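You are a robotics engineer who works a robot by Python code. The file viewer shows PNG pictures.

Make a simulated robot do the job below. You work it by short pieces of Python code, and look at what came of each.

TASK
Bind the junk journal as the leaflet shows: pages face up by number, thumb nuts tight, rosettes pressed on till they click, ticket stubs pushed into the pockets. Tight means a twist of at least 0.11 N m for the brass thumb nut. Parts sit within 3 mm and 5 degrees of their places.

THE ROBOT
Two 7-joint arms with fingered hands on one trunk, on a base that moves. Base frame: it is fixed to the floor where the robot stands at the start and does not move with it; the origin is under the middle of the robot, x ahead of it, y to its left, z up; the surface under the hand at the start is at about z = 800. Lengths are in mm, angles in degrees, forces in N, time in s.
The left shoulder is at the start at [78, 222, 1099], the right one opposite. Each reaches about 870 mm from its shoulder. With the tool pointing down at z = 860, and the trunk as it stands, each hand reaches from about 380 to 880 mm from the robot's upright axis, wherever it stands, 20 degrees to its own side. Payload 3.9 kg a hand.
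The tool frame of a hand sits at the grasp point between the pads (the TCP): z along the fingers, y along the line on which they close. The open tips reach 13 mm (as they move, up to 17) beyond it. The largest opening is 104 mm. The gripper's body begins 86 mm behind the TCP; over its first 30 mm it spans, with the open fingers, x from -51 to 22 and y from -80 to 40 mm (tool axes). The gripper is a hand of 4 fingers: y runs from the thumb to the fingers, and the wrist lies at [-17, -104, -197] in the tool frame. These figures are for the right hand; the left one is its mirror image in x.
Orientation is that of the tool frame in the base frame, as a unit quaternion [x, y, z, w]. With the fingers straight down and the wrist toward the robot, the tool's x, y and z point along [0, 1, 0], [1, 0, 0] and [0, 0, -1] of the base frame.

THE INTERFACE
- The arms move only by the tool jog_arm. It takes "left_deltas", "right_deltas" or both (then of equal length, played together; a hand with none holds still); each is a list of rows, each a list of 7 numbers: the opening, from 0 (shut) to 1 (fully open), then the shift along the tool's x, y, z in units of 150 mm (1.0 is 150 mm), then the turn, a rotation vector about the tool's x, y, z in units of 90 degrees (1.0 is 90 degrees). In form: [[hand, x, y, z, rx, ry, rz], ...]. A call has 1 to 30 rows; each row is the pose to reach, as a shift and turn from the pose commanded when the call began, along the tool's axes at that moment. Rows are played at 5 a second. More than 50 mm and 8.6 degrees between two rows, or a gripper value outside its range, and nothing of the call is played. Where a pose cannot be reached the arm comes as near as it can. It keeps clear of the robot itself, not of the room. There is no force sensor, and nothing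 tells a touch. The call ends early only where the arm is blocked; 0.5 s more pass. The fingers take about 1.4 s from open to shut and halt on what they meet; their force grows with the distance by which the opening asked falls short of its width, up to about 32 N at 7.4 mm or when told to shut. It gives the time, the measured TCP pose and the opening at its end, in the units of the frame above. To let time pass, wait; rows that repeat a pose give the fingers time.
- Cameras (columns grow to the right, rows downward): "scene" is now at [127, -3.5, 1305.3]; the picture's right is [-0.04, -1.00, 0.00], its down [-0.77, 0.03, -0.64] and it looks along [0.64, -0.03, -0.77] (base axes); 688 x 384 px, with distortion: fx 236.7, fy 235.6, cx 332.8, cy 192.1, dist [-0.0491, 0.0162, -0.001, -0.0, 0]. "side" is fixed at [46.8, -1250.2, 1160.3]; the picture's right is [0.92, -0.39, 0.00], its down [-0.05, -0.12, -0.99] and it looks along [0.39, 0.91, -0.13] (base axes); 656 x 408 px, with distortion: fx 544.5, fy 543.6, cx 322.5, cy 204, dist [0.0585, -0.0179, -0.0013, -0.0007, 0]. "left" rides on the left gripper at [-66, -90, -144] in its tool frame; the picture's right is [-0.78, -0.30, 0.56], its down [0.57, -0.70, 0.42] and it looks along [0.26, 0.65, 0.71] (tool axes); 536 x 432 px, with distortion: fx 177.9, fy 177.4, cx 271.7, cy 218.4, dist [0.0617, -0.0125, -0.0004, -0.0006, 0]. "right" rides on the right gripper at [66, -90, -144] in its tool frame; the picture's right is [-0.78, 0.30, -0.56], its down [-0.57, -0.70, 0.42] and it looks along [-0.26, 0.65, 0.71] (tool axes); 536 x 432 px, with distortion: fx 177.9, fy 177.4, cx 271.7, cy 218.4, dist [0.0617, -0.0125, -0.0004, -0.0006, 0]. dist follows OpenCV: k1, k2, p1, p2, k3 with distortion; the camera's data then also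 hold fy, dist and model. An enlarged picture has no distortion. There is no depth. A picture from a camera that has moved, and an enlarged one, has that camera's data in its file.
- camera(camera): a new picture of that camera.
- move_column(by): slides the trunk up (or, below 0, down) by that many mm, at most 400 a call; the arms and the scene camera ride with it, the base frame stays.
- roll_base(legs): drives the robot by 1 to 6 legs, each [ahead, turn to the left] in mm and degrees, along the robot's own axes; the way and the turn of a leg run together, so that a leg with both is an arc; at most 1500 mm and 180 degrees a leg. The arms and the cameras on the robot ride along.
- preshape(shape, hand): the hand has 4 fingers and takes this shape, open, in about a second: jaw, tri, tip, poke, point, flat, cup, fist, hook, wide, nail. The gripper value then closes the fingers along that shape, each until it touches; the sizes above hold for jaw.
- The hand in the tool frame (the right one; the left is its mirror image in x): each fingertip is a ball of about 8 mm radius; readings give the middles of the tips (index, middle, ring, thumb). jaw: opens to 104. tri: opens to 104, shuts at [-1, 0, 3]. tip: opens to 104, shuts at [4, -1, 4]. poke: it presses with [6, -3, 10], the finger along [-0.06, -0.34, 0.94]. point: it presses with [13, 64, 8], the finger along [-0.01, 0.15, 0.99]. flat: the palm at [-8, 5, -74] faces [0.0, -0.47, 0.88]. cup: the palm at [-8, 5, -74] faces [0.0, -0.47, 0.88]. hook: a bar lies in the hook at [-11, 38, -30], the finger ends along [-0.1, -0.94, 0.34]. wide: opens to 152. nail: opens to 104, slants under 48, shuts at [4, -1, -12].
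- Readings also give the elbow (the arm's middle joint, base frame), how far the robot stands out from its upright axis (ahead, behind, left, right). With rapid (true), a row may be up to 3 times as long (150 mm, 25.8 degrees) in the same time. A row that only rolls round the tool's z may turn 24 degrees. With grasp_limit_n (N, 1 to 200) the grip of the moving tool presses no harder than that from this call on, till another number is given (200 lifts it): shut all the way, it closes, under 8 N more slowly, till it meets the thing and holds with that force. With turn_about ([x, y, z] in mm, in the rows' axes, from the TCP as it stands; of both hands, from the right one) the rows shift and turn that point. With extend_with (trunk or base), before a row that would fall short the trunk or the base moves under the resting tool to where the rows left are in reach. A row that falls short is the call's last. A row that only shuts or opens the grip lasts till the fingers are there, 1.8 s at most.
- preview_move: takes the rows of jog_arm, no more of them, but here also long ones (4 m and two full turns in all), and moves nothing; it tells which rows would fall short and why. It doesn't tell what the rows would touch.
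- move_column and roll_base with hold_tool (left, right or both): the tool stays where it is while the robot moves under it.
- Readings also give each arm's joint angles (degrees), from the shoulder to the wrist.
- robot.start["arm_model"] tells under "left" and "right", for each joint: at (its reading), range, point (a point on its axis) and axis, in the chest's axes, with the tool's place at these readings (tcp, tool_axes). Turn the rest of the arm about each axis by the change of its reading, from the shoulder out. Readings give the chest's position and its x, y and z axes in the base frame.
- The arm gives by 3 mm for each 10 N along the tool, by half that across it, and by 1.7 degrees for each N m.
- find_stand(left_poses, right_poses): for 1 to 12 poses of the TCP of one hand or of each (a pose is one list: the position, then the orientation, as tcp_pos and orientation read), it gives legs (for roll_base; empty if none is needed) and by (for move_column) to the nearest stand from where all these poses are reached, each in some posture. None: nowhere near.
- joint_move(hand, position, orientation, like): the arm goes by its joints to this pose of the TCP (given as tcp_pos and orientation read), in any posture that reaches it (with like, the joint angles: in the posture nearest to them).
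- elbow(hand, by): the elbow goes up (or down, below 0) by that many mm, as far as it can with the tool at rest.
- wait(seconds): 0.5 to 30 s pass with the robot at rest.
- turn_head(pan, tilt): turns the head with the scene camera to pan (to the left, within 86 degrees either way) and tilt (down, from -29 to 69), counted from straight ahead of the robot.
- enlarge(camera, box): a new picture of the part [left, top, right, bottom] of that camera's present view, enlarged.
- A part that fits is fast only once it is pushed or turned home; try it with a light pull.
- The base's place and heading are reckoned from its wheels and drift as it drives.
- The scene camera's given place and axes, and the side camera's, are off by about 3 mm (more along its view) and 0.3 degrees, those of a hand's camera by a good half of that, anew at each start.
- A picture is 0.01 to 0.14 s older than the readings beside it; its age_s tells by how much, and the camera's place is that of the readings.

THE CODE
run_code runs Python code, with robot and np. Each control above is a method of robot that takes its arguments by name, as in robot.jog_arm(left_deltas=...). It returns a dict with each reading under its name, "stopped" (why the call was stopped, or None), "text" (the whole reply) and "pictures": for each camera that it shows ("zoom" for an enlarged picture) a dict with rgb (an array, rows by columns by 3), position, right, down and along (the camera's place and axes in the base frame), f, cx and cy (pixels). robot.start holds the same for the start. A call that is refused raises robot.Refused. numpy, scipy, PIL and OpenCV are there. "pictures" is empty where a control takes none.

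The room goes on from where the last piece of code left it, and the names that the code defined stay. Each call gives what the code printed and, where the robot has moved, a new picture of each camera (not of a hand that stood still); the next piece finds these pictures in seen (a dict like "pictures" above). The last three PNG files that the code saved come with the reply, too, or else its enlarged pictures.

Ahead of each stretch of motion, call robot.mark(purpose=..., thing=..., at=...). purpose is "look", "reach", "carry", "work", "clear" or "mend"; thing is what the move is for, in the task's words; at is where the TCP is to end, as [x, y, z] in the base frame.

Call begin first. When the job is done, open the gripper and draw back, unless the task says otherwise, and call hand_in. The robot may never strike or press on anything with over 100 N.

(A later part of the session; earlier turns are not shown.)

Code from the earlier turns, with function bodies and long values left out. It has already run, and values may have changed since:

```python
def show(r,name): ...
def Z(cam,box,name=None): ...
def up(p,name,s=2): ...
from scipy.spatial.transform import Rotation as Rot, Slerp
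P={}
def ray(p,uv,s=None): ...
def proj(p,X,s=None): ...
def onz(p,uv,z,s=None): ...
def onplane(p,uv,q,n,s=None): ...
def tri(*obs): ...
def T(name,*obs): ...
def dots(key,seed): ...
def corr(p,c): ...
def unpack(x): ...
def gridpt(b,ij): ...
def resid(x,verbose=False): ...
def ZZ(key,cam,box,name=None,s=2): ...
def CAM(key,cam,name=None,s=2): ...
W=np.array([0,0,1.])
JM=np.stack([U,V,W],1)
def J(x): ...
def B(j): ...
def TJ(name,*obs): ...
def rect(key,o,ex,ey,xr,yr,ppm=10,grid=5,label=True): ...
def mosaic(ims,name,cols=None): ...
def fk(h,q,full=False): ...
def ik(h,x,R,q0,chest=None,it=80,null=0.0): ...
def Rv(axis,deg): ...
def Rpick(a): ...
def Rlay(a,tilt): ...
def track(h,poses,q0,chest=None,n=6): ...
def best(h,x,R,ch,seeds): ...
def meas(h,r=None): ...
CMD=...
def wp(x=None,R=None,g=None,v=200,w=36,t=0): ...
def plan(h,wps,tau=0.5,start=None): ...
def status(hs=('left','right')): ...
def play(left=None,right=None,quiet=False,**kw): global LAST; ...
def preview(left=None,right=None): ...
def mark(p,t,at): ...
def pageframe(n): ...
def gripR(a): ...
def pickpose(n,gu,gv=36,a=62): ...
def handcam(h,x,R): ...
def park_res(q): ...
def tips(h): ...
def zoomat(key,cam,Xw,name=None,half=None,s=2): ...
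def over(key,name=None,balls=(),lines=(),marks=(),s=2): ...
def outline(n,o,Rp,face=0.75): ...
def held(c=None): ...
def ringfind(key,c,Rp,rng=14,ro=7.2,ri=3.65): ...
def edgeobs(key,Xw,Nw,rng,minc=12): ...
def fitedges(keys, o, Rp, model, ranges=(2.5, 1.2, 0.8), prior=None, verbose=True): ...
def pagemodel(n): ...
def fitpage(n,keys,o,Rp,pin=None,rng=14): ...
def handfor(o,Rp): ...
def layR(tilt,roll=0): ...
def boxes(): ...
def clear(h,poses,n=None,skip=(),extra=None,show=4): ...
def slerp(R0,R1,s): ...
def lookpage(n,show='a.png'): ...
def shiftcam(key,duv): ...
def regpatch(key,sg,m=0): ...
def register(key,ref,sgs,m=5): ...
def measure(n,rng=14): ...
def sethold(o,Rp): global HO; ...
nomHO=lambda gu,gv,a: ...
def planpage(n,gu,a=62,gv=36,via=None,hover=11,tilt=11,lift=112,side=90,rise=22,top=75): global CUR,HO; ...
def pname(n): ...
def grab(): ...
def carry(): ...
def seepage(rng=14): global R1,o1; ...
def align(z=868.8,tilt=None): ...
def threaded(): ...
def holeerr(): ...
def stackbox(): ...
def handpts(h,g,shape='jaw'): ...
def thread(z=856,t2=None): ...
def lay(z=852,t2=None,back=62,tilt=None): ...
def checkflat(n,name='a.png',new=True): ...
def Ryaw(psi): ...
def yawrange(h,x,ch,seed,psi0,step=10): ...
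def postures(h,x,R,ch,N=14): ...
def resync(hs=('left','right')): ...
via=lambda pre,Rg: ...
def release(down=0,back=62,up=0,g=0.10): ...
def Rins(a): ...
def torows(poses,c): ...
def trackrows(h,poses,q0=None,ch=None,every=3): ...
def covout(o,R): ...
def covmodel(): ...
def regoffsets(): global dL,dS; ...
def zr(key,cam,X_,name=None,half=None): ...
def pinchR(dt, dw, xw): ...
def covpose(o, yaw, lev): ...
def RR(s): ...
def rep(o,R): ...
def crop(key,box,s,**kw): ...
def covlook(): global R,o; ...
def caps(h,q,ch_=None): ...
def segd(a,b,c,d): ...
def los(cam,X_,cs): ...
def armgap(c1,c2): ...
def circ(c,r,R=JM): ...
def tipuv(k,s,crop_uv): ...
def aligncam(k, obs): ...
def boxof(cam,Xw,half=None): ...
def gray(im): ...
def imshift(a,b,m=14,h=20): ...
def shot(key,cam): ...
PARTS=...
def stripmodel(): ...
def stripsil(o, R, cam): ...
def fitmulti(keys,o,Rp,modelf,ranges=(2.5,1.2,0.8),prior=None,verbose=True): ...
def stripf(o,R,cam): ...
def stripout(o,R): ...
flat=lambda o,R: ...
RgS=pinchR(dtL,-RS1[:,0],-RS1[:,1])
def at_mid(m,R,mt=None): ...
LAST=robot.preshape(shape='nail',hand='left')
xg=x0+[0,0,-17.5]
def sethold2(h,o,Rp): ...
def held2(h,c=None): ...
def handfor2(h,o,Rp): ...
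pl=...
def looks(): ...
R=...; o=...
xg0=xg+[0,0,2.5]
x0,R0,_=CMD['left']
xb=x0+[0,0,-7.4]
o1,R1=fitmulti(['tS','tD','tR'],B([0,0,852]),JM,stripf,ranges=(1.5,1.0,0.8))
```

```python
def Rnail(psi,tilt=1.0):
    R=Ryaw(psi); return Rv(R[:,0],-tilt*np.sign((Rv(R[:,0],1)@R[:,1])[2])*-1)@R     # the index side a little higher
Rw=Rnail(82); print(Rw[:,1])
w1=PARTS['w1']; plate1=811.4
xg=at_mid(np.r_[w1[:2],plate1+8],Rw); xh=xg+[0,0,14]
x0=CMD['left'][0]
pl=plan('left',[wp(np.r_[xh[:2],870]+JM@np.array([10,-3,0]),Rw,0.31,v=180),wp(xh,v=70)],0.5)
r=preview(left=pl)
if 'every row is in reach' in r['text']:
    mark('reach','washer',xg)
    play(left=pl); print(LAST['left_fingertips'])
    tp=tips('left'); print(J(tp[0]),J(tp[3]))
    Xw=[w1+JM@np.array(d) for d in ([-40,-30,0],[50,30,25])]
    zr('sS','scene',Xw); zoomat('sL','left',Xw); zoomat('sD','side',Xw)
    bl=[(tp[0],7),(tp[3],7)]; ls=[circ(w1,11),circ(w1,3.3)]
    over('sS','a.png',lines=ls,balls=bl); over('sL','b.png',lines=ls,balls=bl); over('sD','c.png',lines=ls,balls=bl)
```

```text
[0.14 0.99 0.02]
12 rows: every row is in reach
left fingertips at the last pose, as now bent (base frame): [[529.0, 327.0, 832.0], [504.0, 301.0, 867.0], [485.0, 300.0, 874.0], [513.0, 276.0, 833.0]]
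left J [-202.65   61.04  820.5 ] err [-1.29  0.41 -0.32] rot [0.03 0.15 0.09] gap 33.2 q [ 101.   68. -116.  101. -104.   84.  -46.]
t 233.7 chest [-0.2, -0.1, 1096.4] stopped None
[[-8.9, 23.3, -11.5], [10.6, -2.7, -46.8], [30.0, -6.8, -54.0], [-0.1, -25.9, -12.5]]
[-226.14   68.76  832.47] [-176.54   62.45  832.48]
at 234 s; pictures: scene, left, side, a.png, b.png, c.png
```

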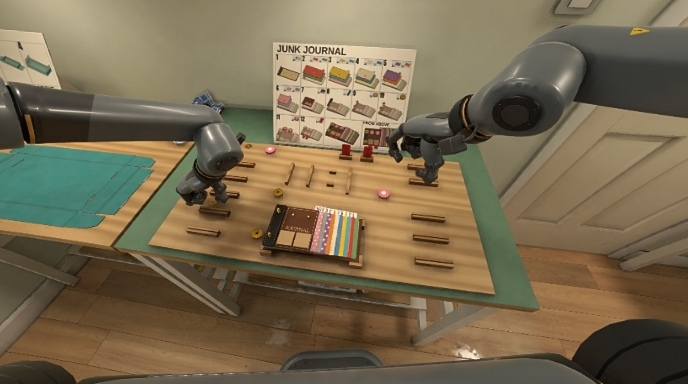

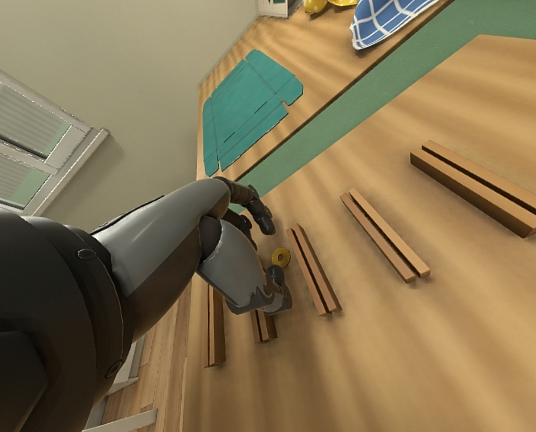

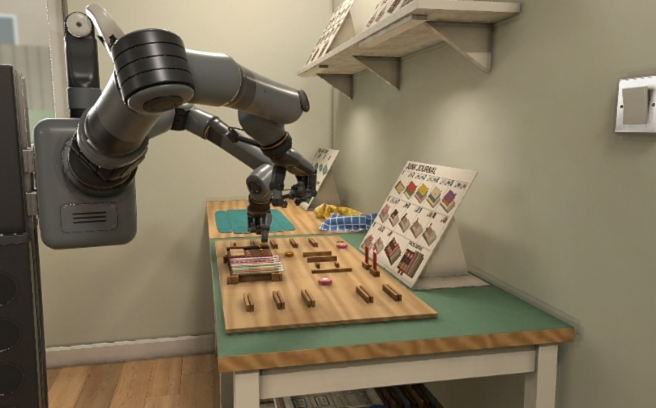

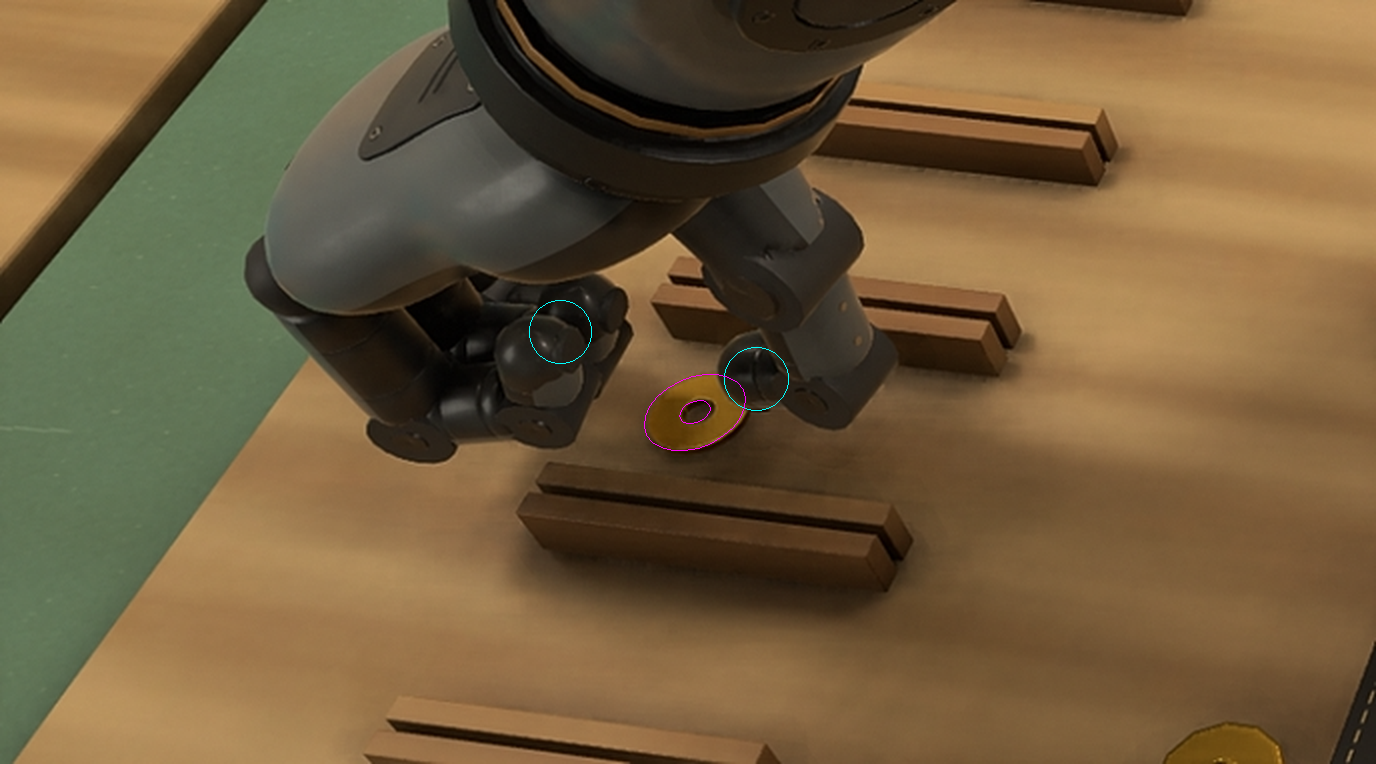

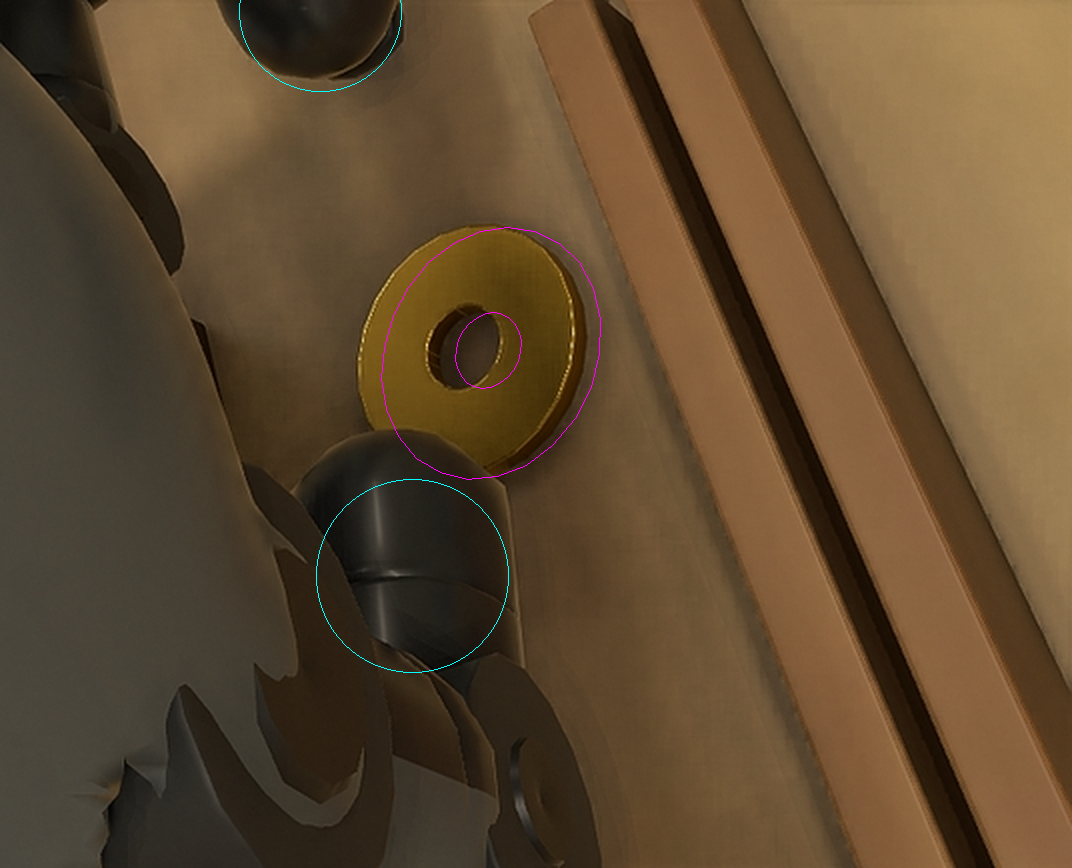

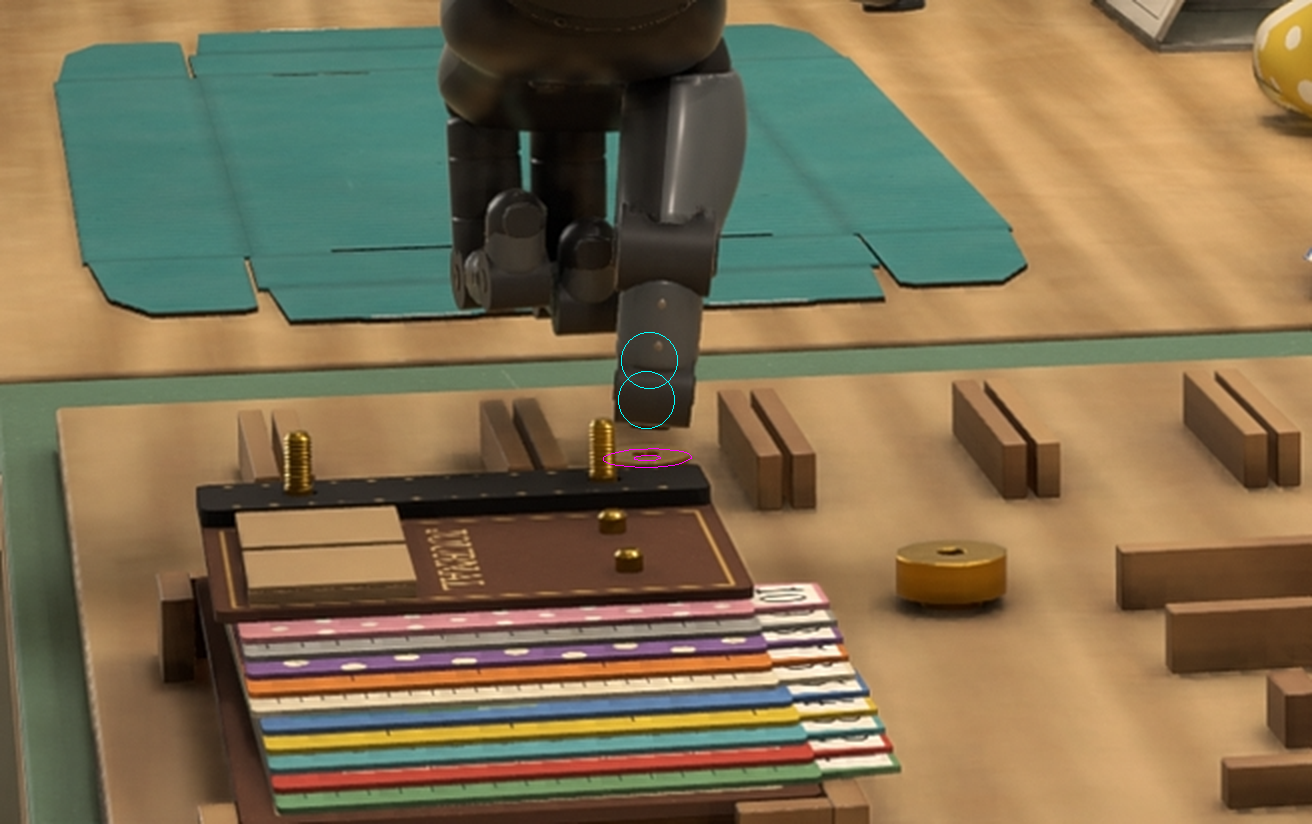

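```python
def discmodel(ro,ri,thick):
    def f(o,R,cam):
        d=R.T@(cam-o); ps=[];ns=[]
        for t in np.linspace(0,2*np.pi,36,endpoint=False):
            n=np.array([np.cos(t),np.sin(t),0]); near=(d-ro*n)@n>0
            ps.append(ro*n+[0,0,-thick if near else 0]); ns.append(n)
        if ri:
            for t in np.linspace(0,2*np.pi,20,endpoint=False):
                n=np.array([np.cos(t),np.sin(t),0]); ps.append(ri*n); ns.append(n)
        return np.array(ps),np.array(ns),np.ones(len(ps))
    return f
washf=discmodel(11,3.7,1.8)
wl=onz(P['sL'],(465,346),812.9); print('hand cam',J(wl))
xm,Rm=meas('left'); tpm=(tp[0]+tp[3])/2; d=wl-tpm; d[2]=0; print('offset from tips mid',JM.T@d)
x0=CMD['left'][0].copy(); xg=x0+d+[0,0,-15.8]
play(left=plan('left',[wp(x0+d+[0,0,-7],v=25),wp(xg,v=25)],0.3))
print(LAST['left_fingertips']); zoomat('sL0','left',w1); zoomat('sD0','side',Xw); zr('sS0','scene',Xw)
over('sS0','a.png'); over('sL0','b.png'); over('sD0','c.png')
```

```text
hand cam [-201.98   63.17  812.9 ]
offset from tips mid [-0.64 -2.44  0.  ]
left J [-201.1   59.3  806.3] err [0.91 1.11 1.28] rot [0.16 0.05 0.09] gap 33.3 q [ 100.   67. -116.  101. -105.   83.  -44.]
t 235.0 chest [-1.5, -0.1, 1096.8] stopped None
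[[-8.9, 23.3, -11.5], [10.6, -2.7, -46.8], [30.0, -6.8, -54.0], [-1.4, -24.8, -13.0]]
at 235 s; pictures: scene, left, side, a.png, b.png, c.png
```

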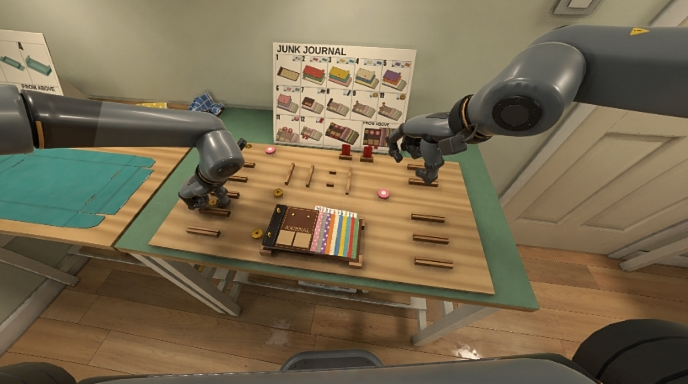

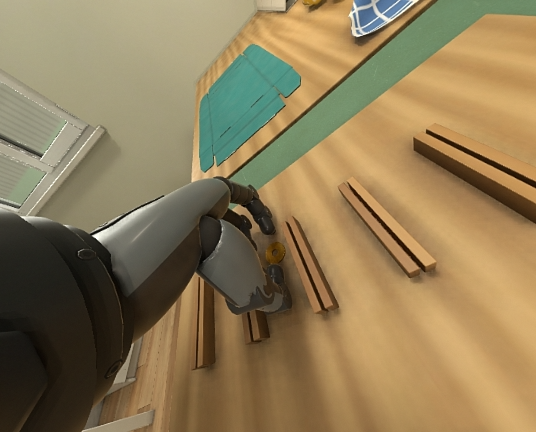

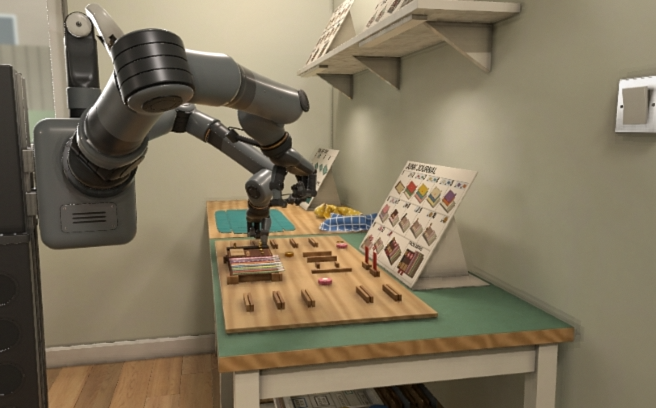

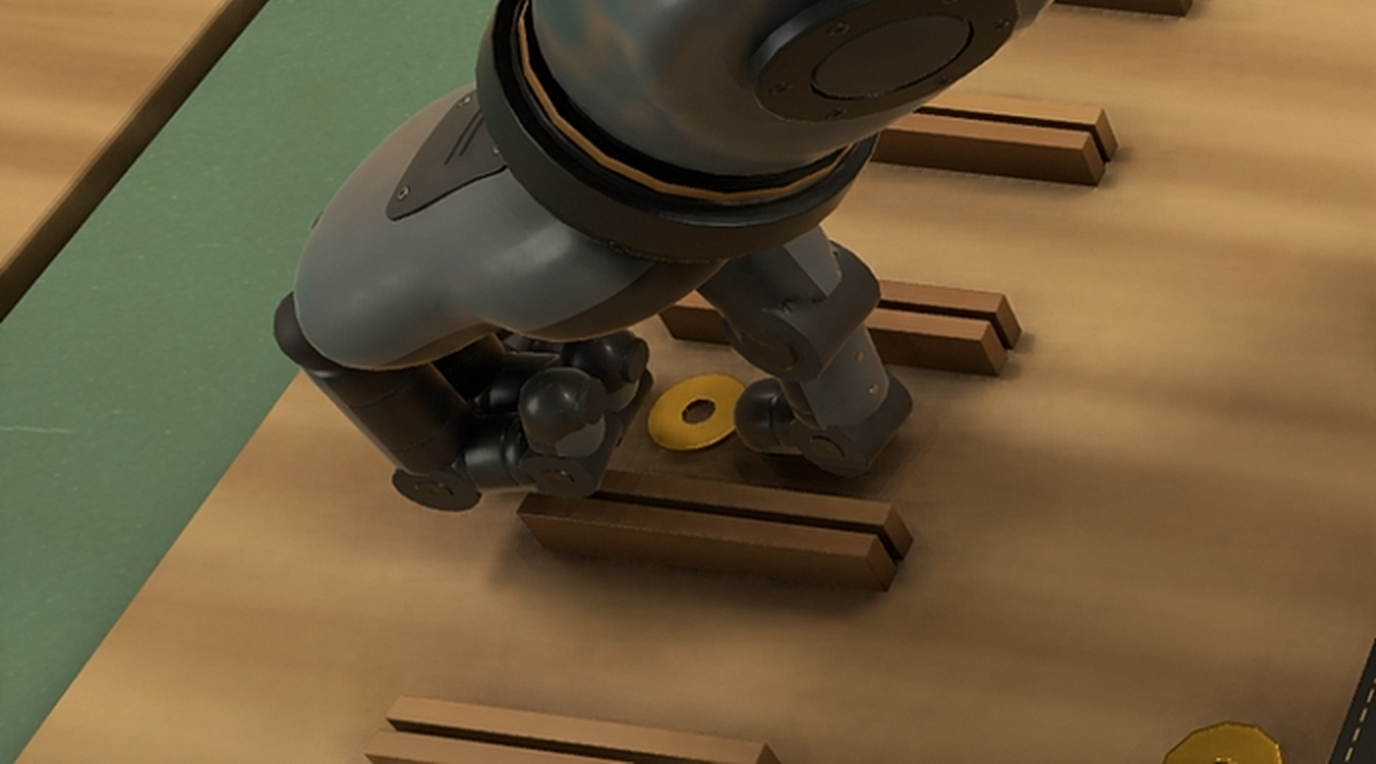

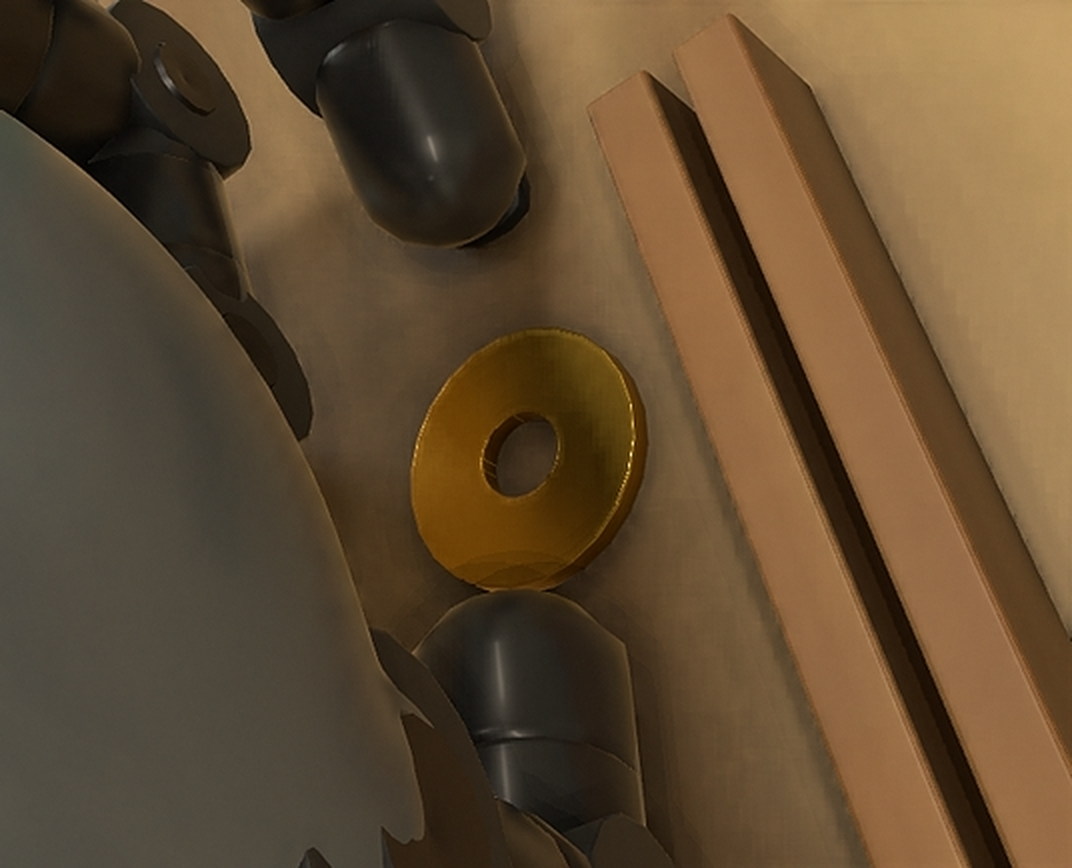

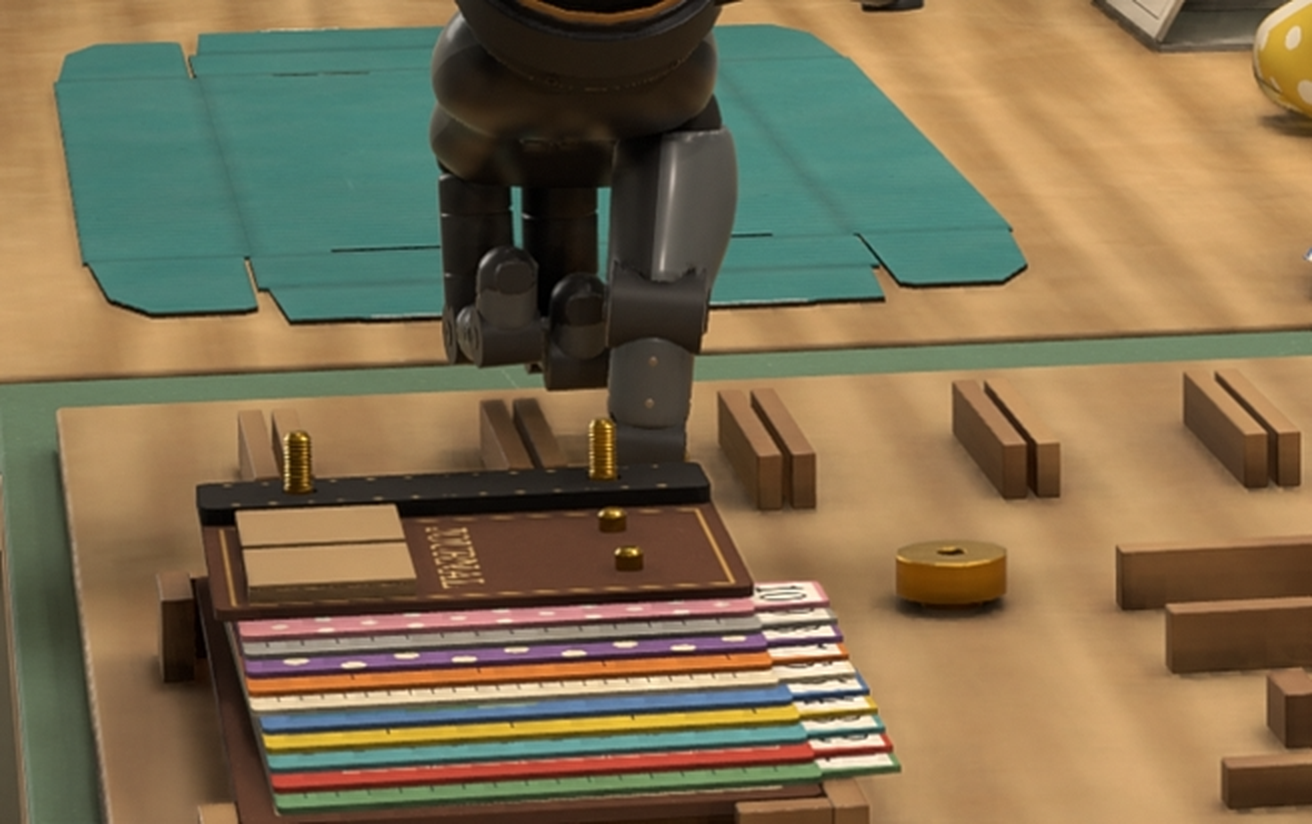

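```python
play(left=[(xg,CMD['left'][1],0.0)],grasp_limit_n=5); print(LAST['left_fingertips'])
zoomat('sL0','left',w1); over('sL0','a.png')
mark('carry','washer',B([0,-33,853]))
play(left=plan('left',[wp(xg+[0,0,28],v=38)],0.3)); print(LAST['left_fingertips'])
zoomat('sL','left',w1+[0,0,25]); over('sL','b.png')
zr('sS','scene',w1+[0,0,25]); zoomat('sD','side',w1+[0,0,25]); over('sS','c.png')
```

```text
left J [-200.76   59.67  805.9 ] err [1.24 1.48 0.88] rot [ 0.18 -0.18  0.09] gap 18.6 q [ 100.   67. -116.  101. -105.   83.  -44.]
t 235.9 chest [-1.2, -0.1, 1096.7] stopped None
[[-8.0, 13.1, -11.7], [10.6, -2.7, -46.8], [30.0, -6.8, -54.0], [-0.7, -19.2, -13.9]]
left J [-202.91   58.65  832.2 ] err [-0.9   0.46 -0.82] rot [ 0.17 -0.06  0.09] gap 8.1 q [ 103.   70. -117.  102. -103.   85.  -46.]
t 237.6 chest [0.6, -0.4, 1097.4] stopped None
[[-8.5, 9.7, -10.5], [11.5, -3.6, -52.9], [30.1, -7.3, -61.4], [0.7, -18.0, -11.3]]
at 238 s; pictures: scene, left, side, a.png, b.png, c.png
```

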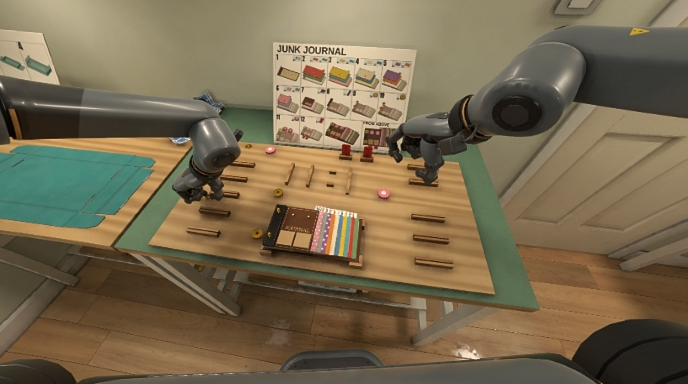

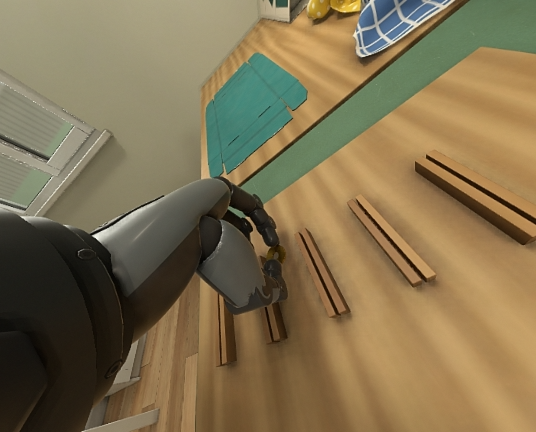

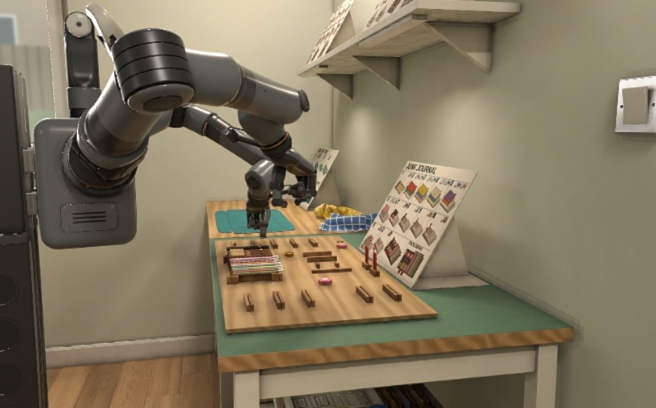

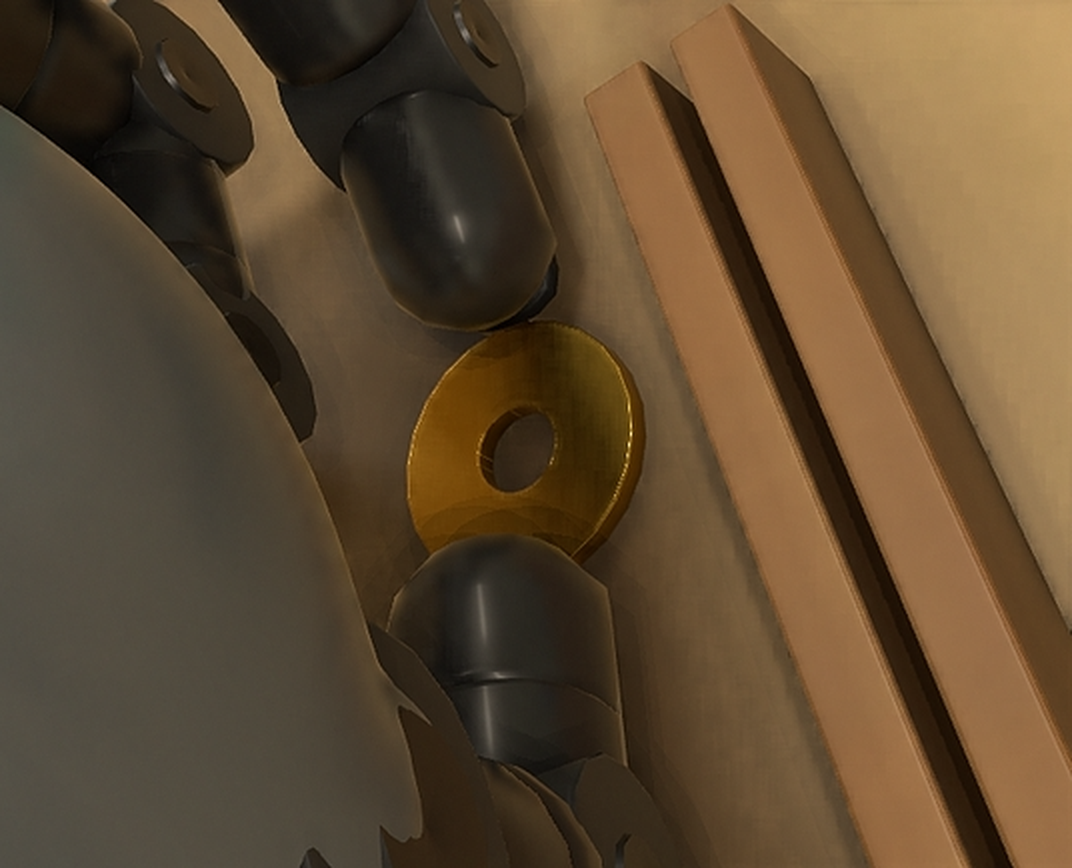

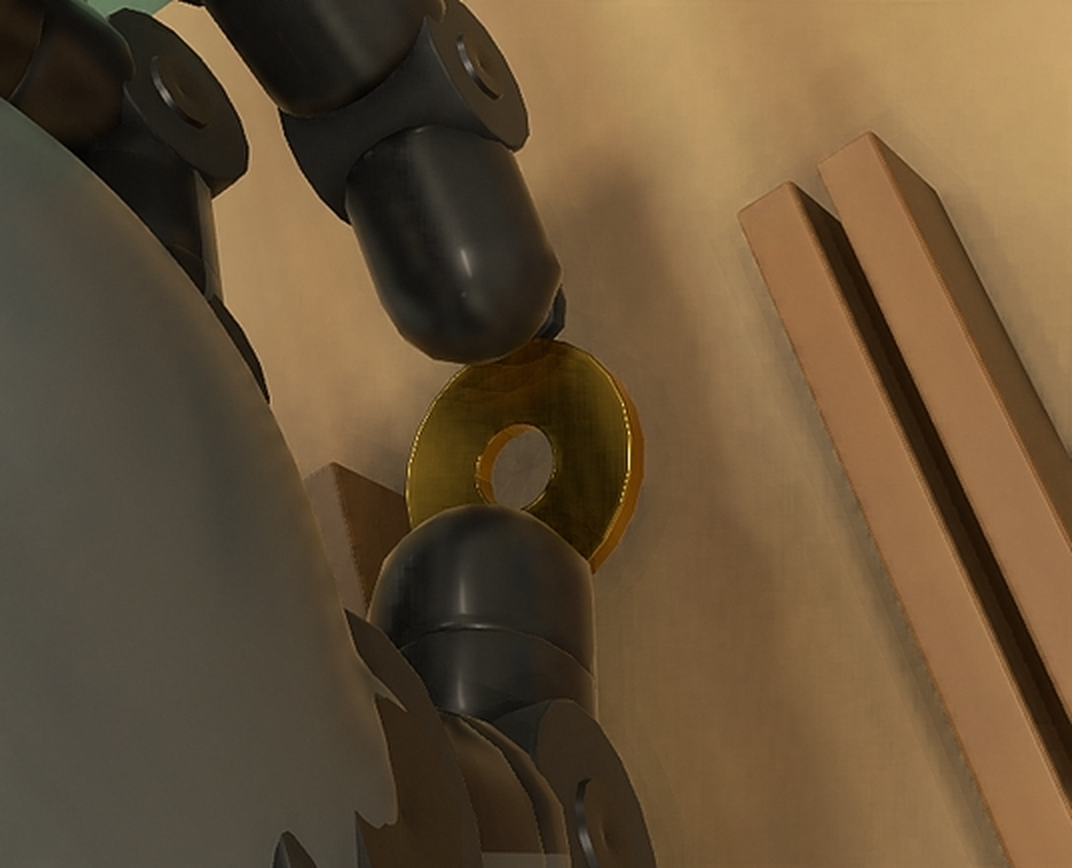

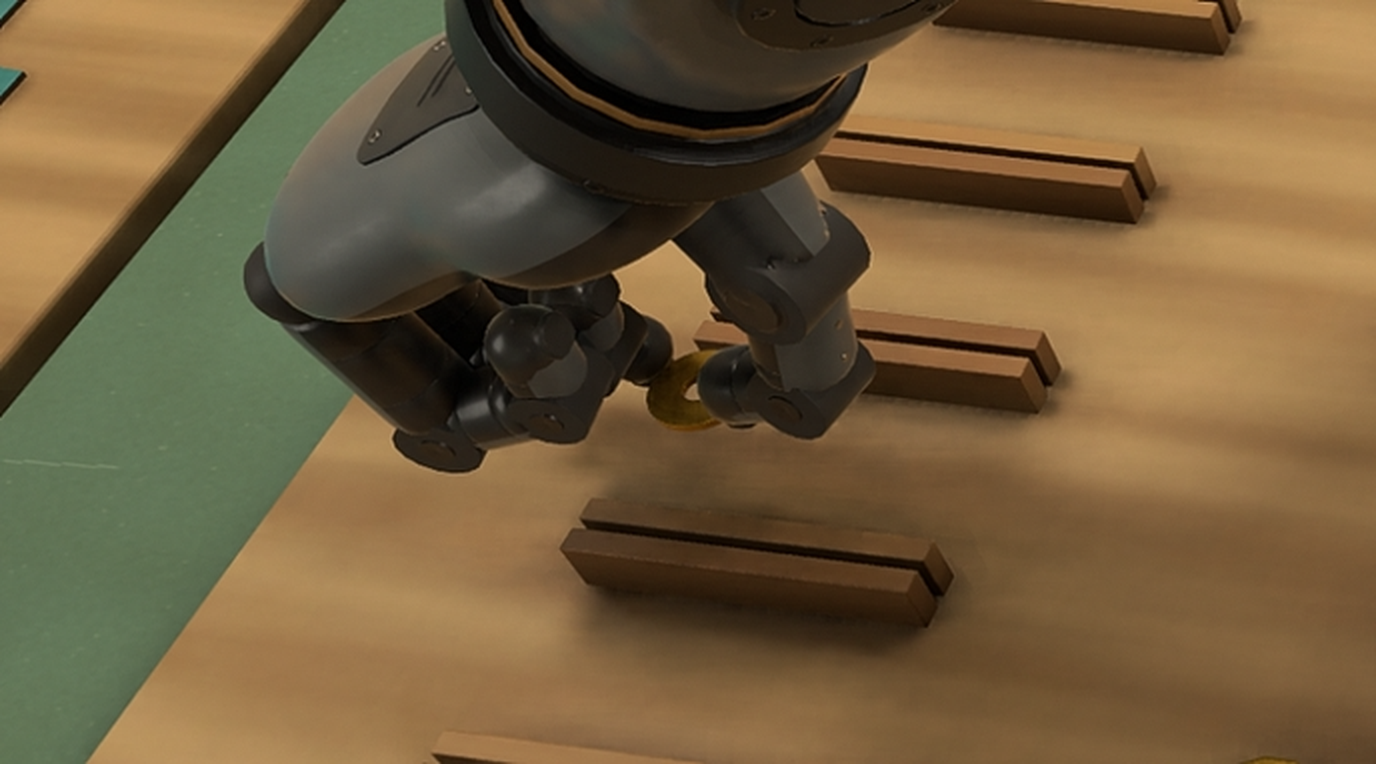

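```python
def ellfit(key,o,R,f=None,ranges=(3,2,1.2,0.8),prior=None):
    return fitmulti(key,o,R,f or washf,ranges=ranges,prior=prior)
xm,Rm=meas('left')
ow=onz(P['sL'],(515,467),838.5)
o1,R1=ellfit(['sL'],ow,JM,ranges=(1.5,1,0.6),prior=lambda o,R: np.r_[(o[2]-838.5)*0.3])
print('hand only: tool',(o1-xm)@Rm,'J',J(o1),'normal',JM.T@R1[:,2])
def washout(o,R): return [circ(o,11,R),circ(o,3.7,R)]
mosaic([over(k,None,lines=washout(o1,R1),s=1) for k in ('sS','sL','sD')],'a.png',2)
WT=((o1-xm)@Rm,Rm.T@R1)
```

```text
fit [('sL', 47, 0.08)]
hand only: tool [-4.04 -4.29 -6.33] J [-198.72   62.88  838.47] normal [ 0.01 -0.    1.  ]
at 238 s; pictures: a.png
```

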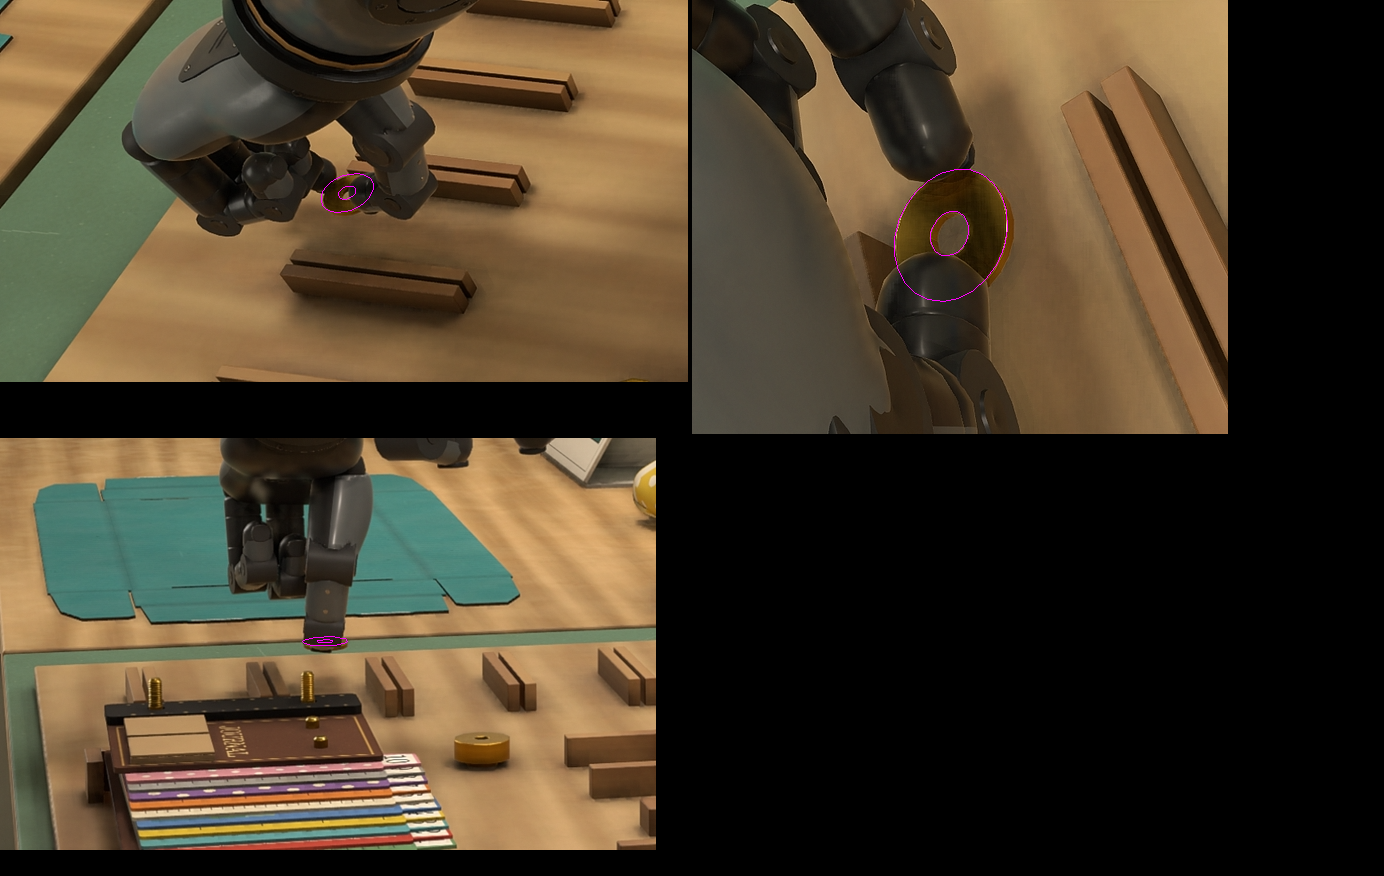

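```python
sethold2('left',o1+[0,0,-0.8],JM)
Rz=Rv(W,30)@JM
xH,RH=handfor2('left',B([0,-33,873]),Rz); x0,R0,_=CMD['left']
pl=plan('left',[wp(x0+JM@np.array([20,-8,45]),slerp(R0,RH,0.15),v=130),wp(xH+JM@np.array([-10,4,12]),RH,v=150),wp(xH,v=40)],0.5)
r=preview(left=pl)
if 'every row is in reach' in r['text']:
    mark('carry','washer',xH+[0,0,-19]); play(left=pl); print(LAST['left_fingertips'])
    looks(); o,R=held2('left'); zoomat('tL','left',[o,B([0,-33,850]),B([0,10,852])])
    over('tS','a.png',lines=washout(o,R)); over('tR','b.png',lines=washout(o,R)); over('tD','c.png',lines=washout(o,R))
```

```text
14 rows: every row is in reach
left fingertips at the last pose, as now bent (base frame): [[384.0, 137.0, 878.0], [372.0, 117.0, 921.0], [355.0, 106.0, 929.0], [388.0, 107.0, 880.0]]
left J [ -0.7  -37.57 868.1 ] err [-0.2   1.14 -0.24] rot [ 0.31  0.05 -0.33] gap 7.8 q [ 105.   49. -106.  109.  -73.  100.    4.]
t 240.6 chest [0.6, -0.5, 1097.4] stopped None
[[-8.5, 9.7, -10.5], [11.5, -2.1, -54.8], [29.6, -4.6, -62.4], [0.7, -18.0, -11.3]]
  scene shift [-0.45  0.77] 216 [0.24 0.11] moved [ 0.1 -0.2  0.8]
  right shift [ 0.02 -1.36] 76 [0.14 0.11] moved [ 1.  -1.8  0. ]
  side shift [ 0.01 -0.01] 291 [0.11 0.03] moved [0. 0. 0.]
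at 241 s; pictures: scene, left, side, a.png, b.png, c.png
```

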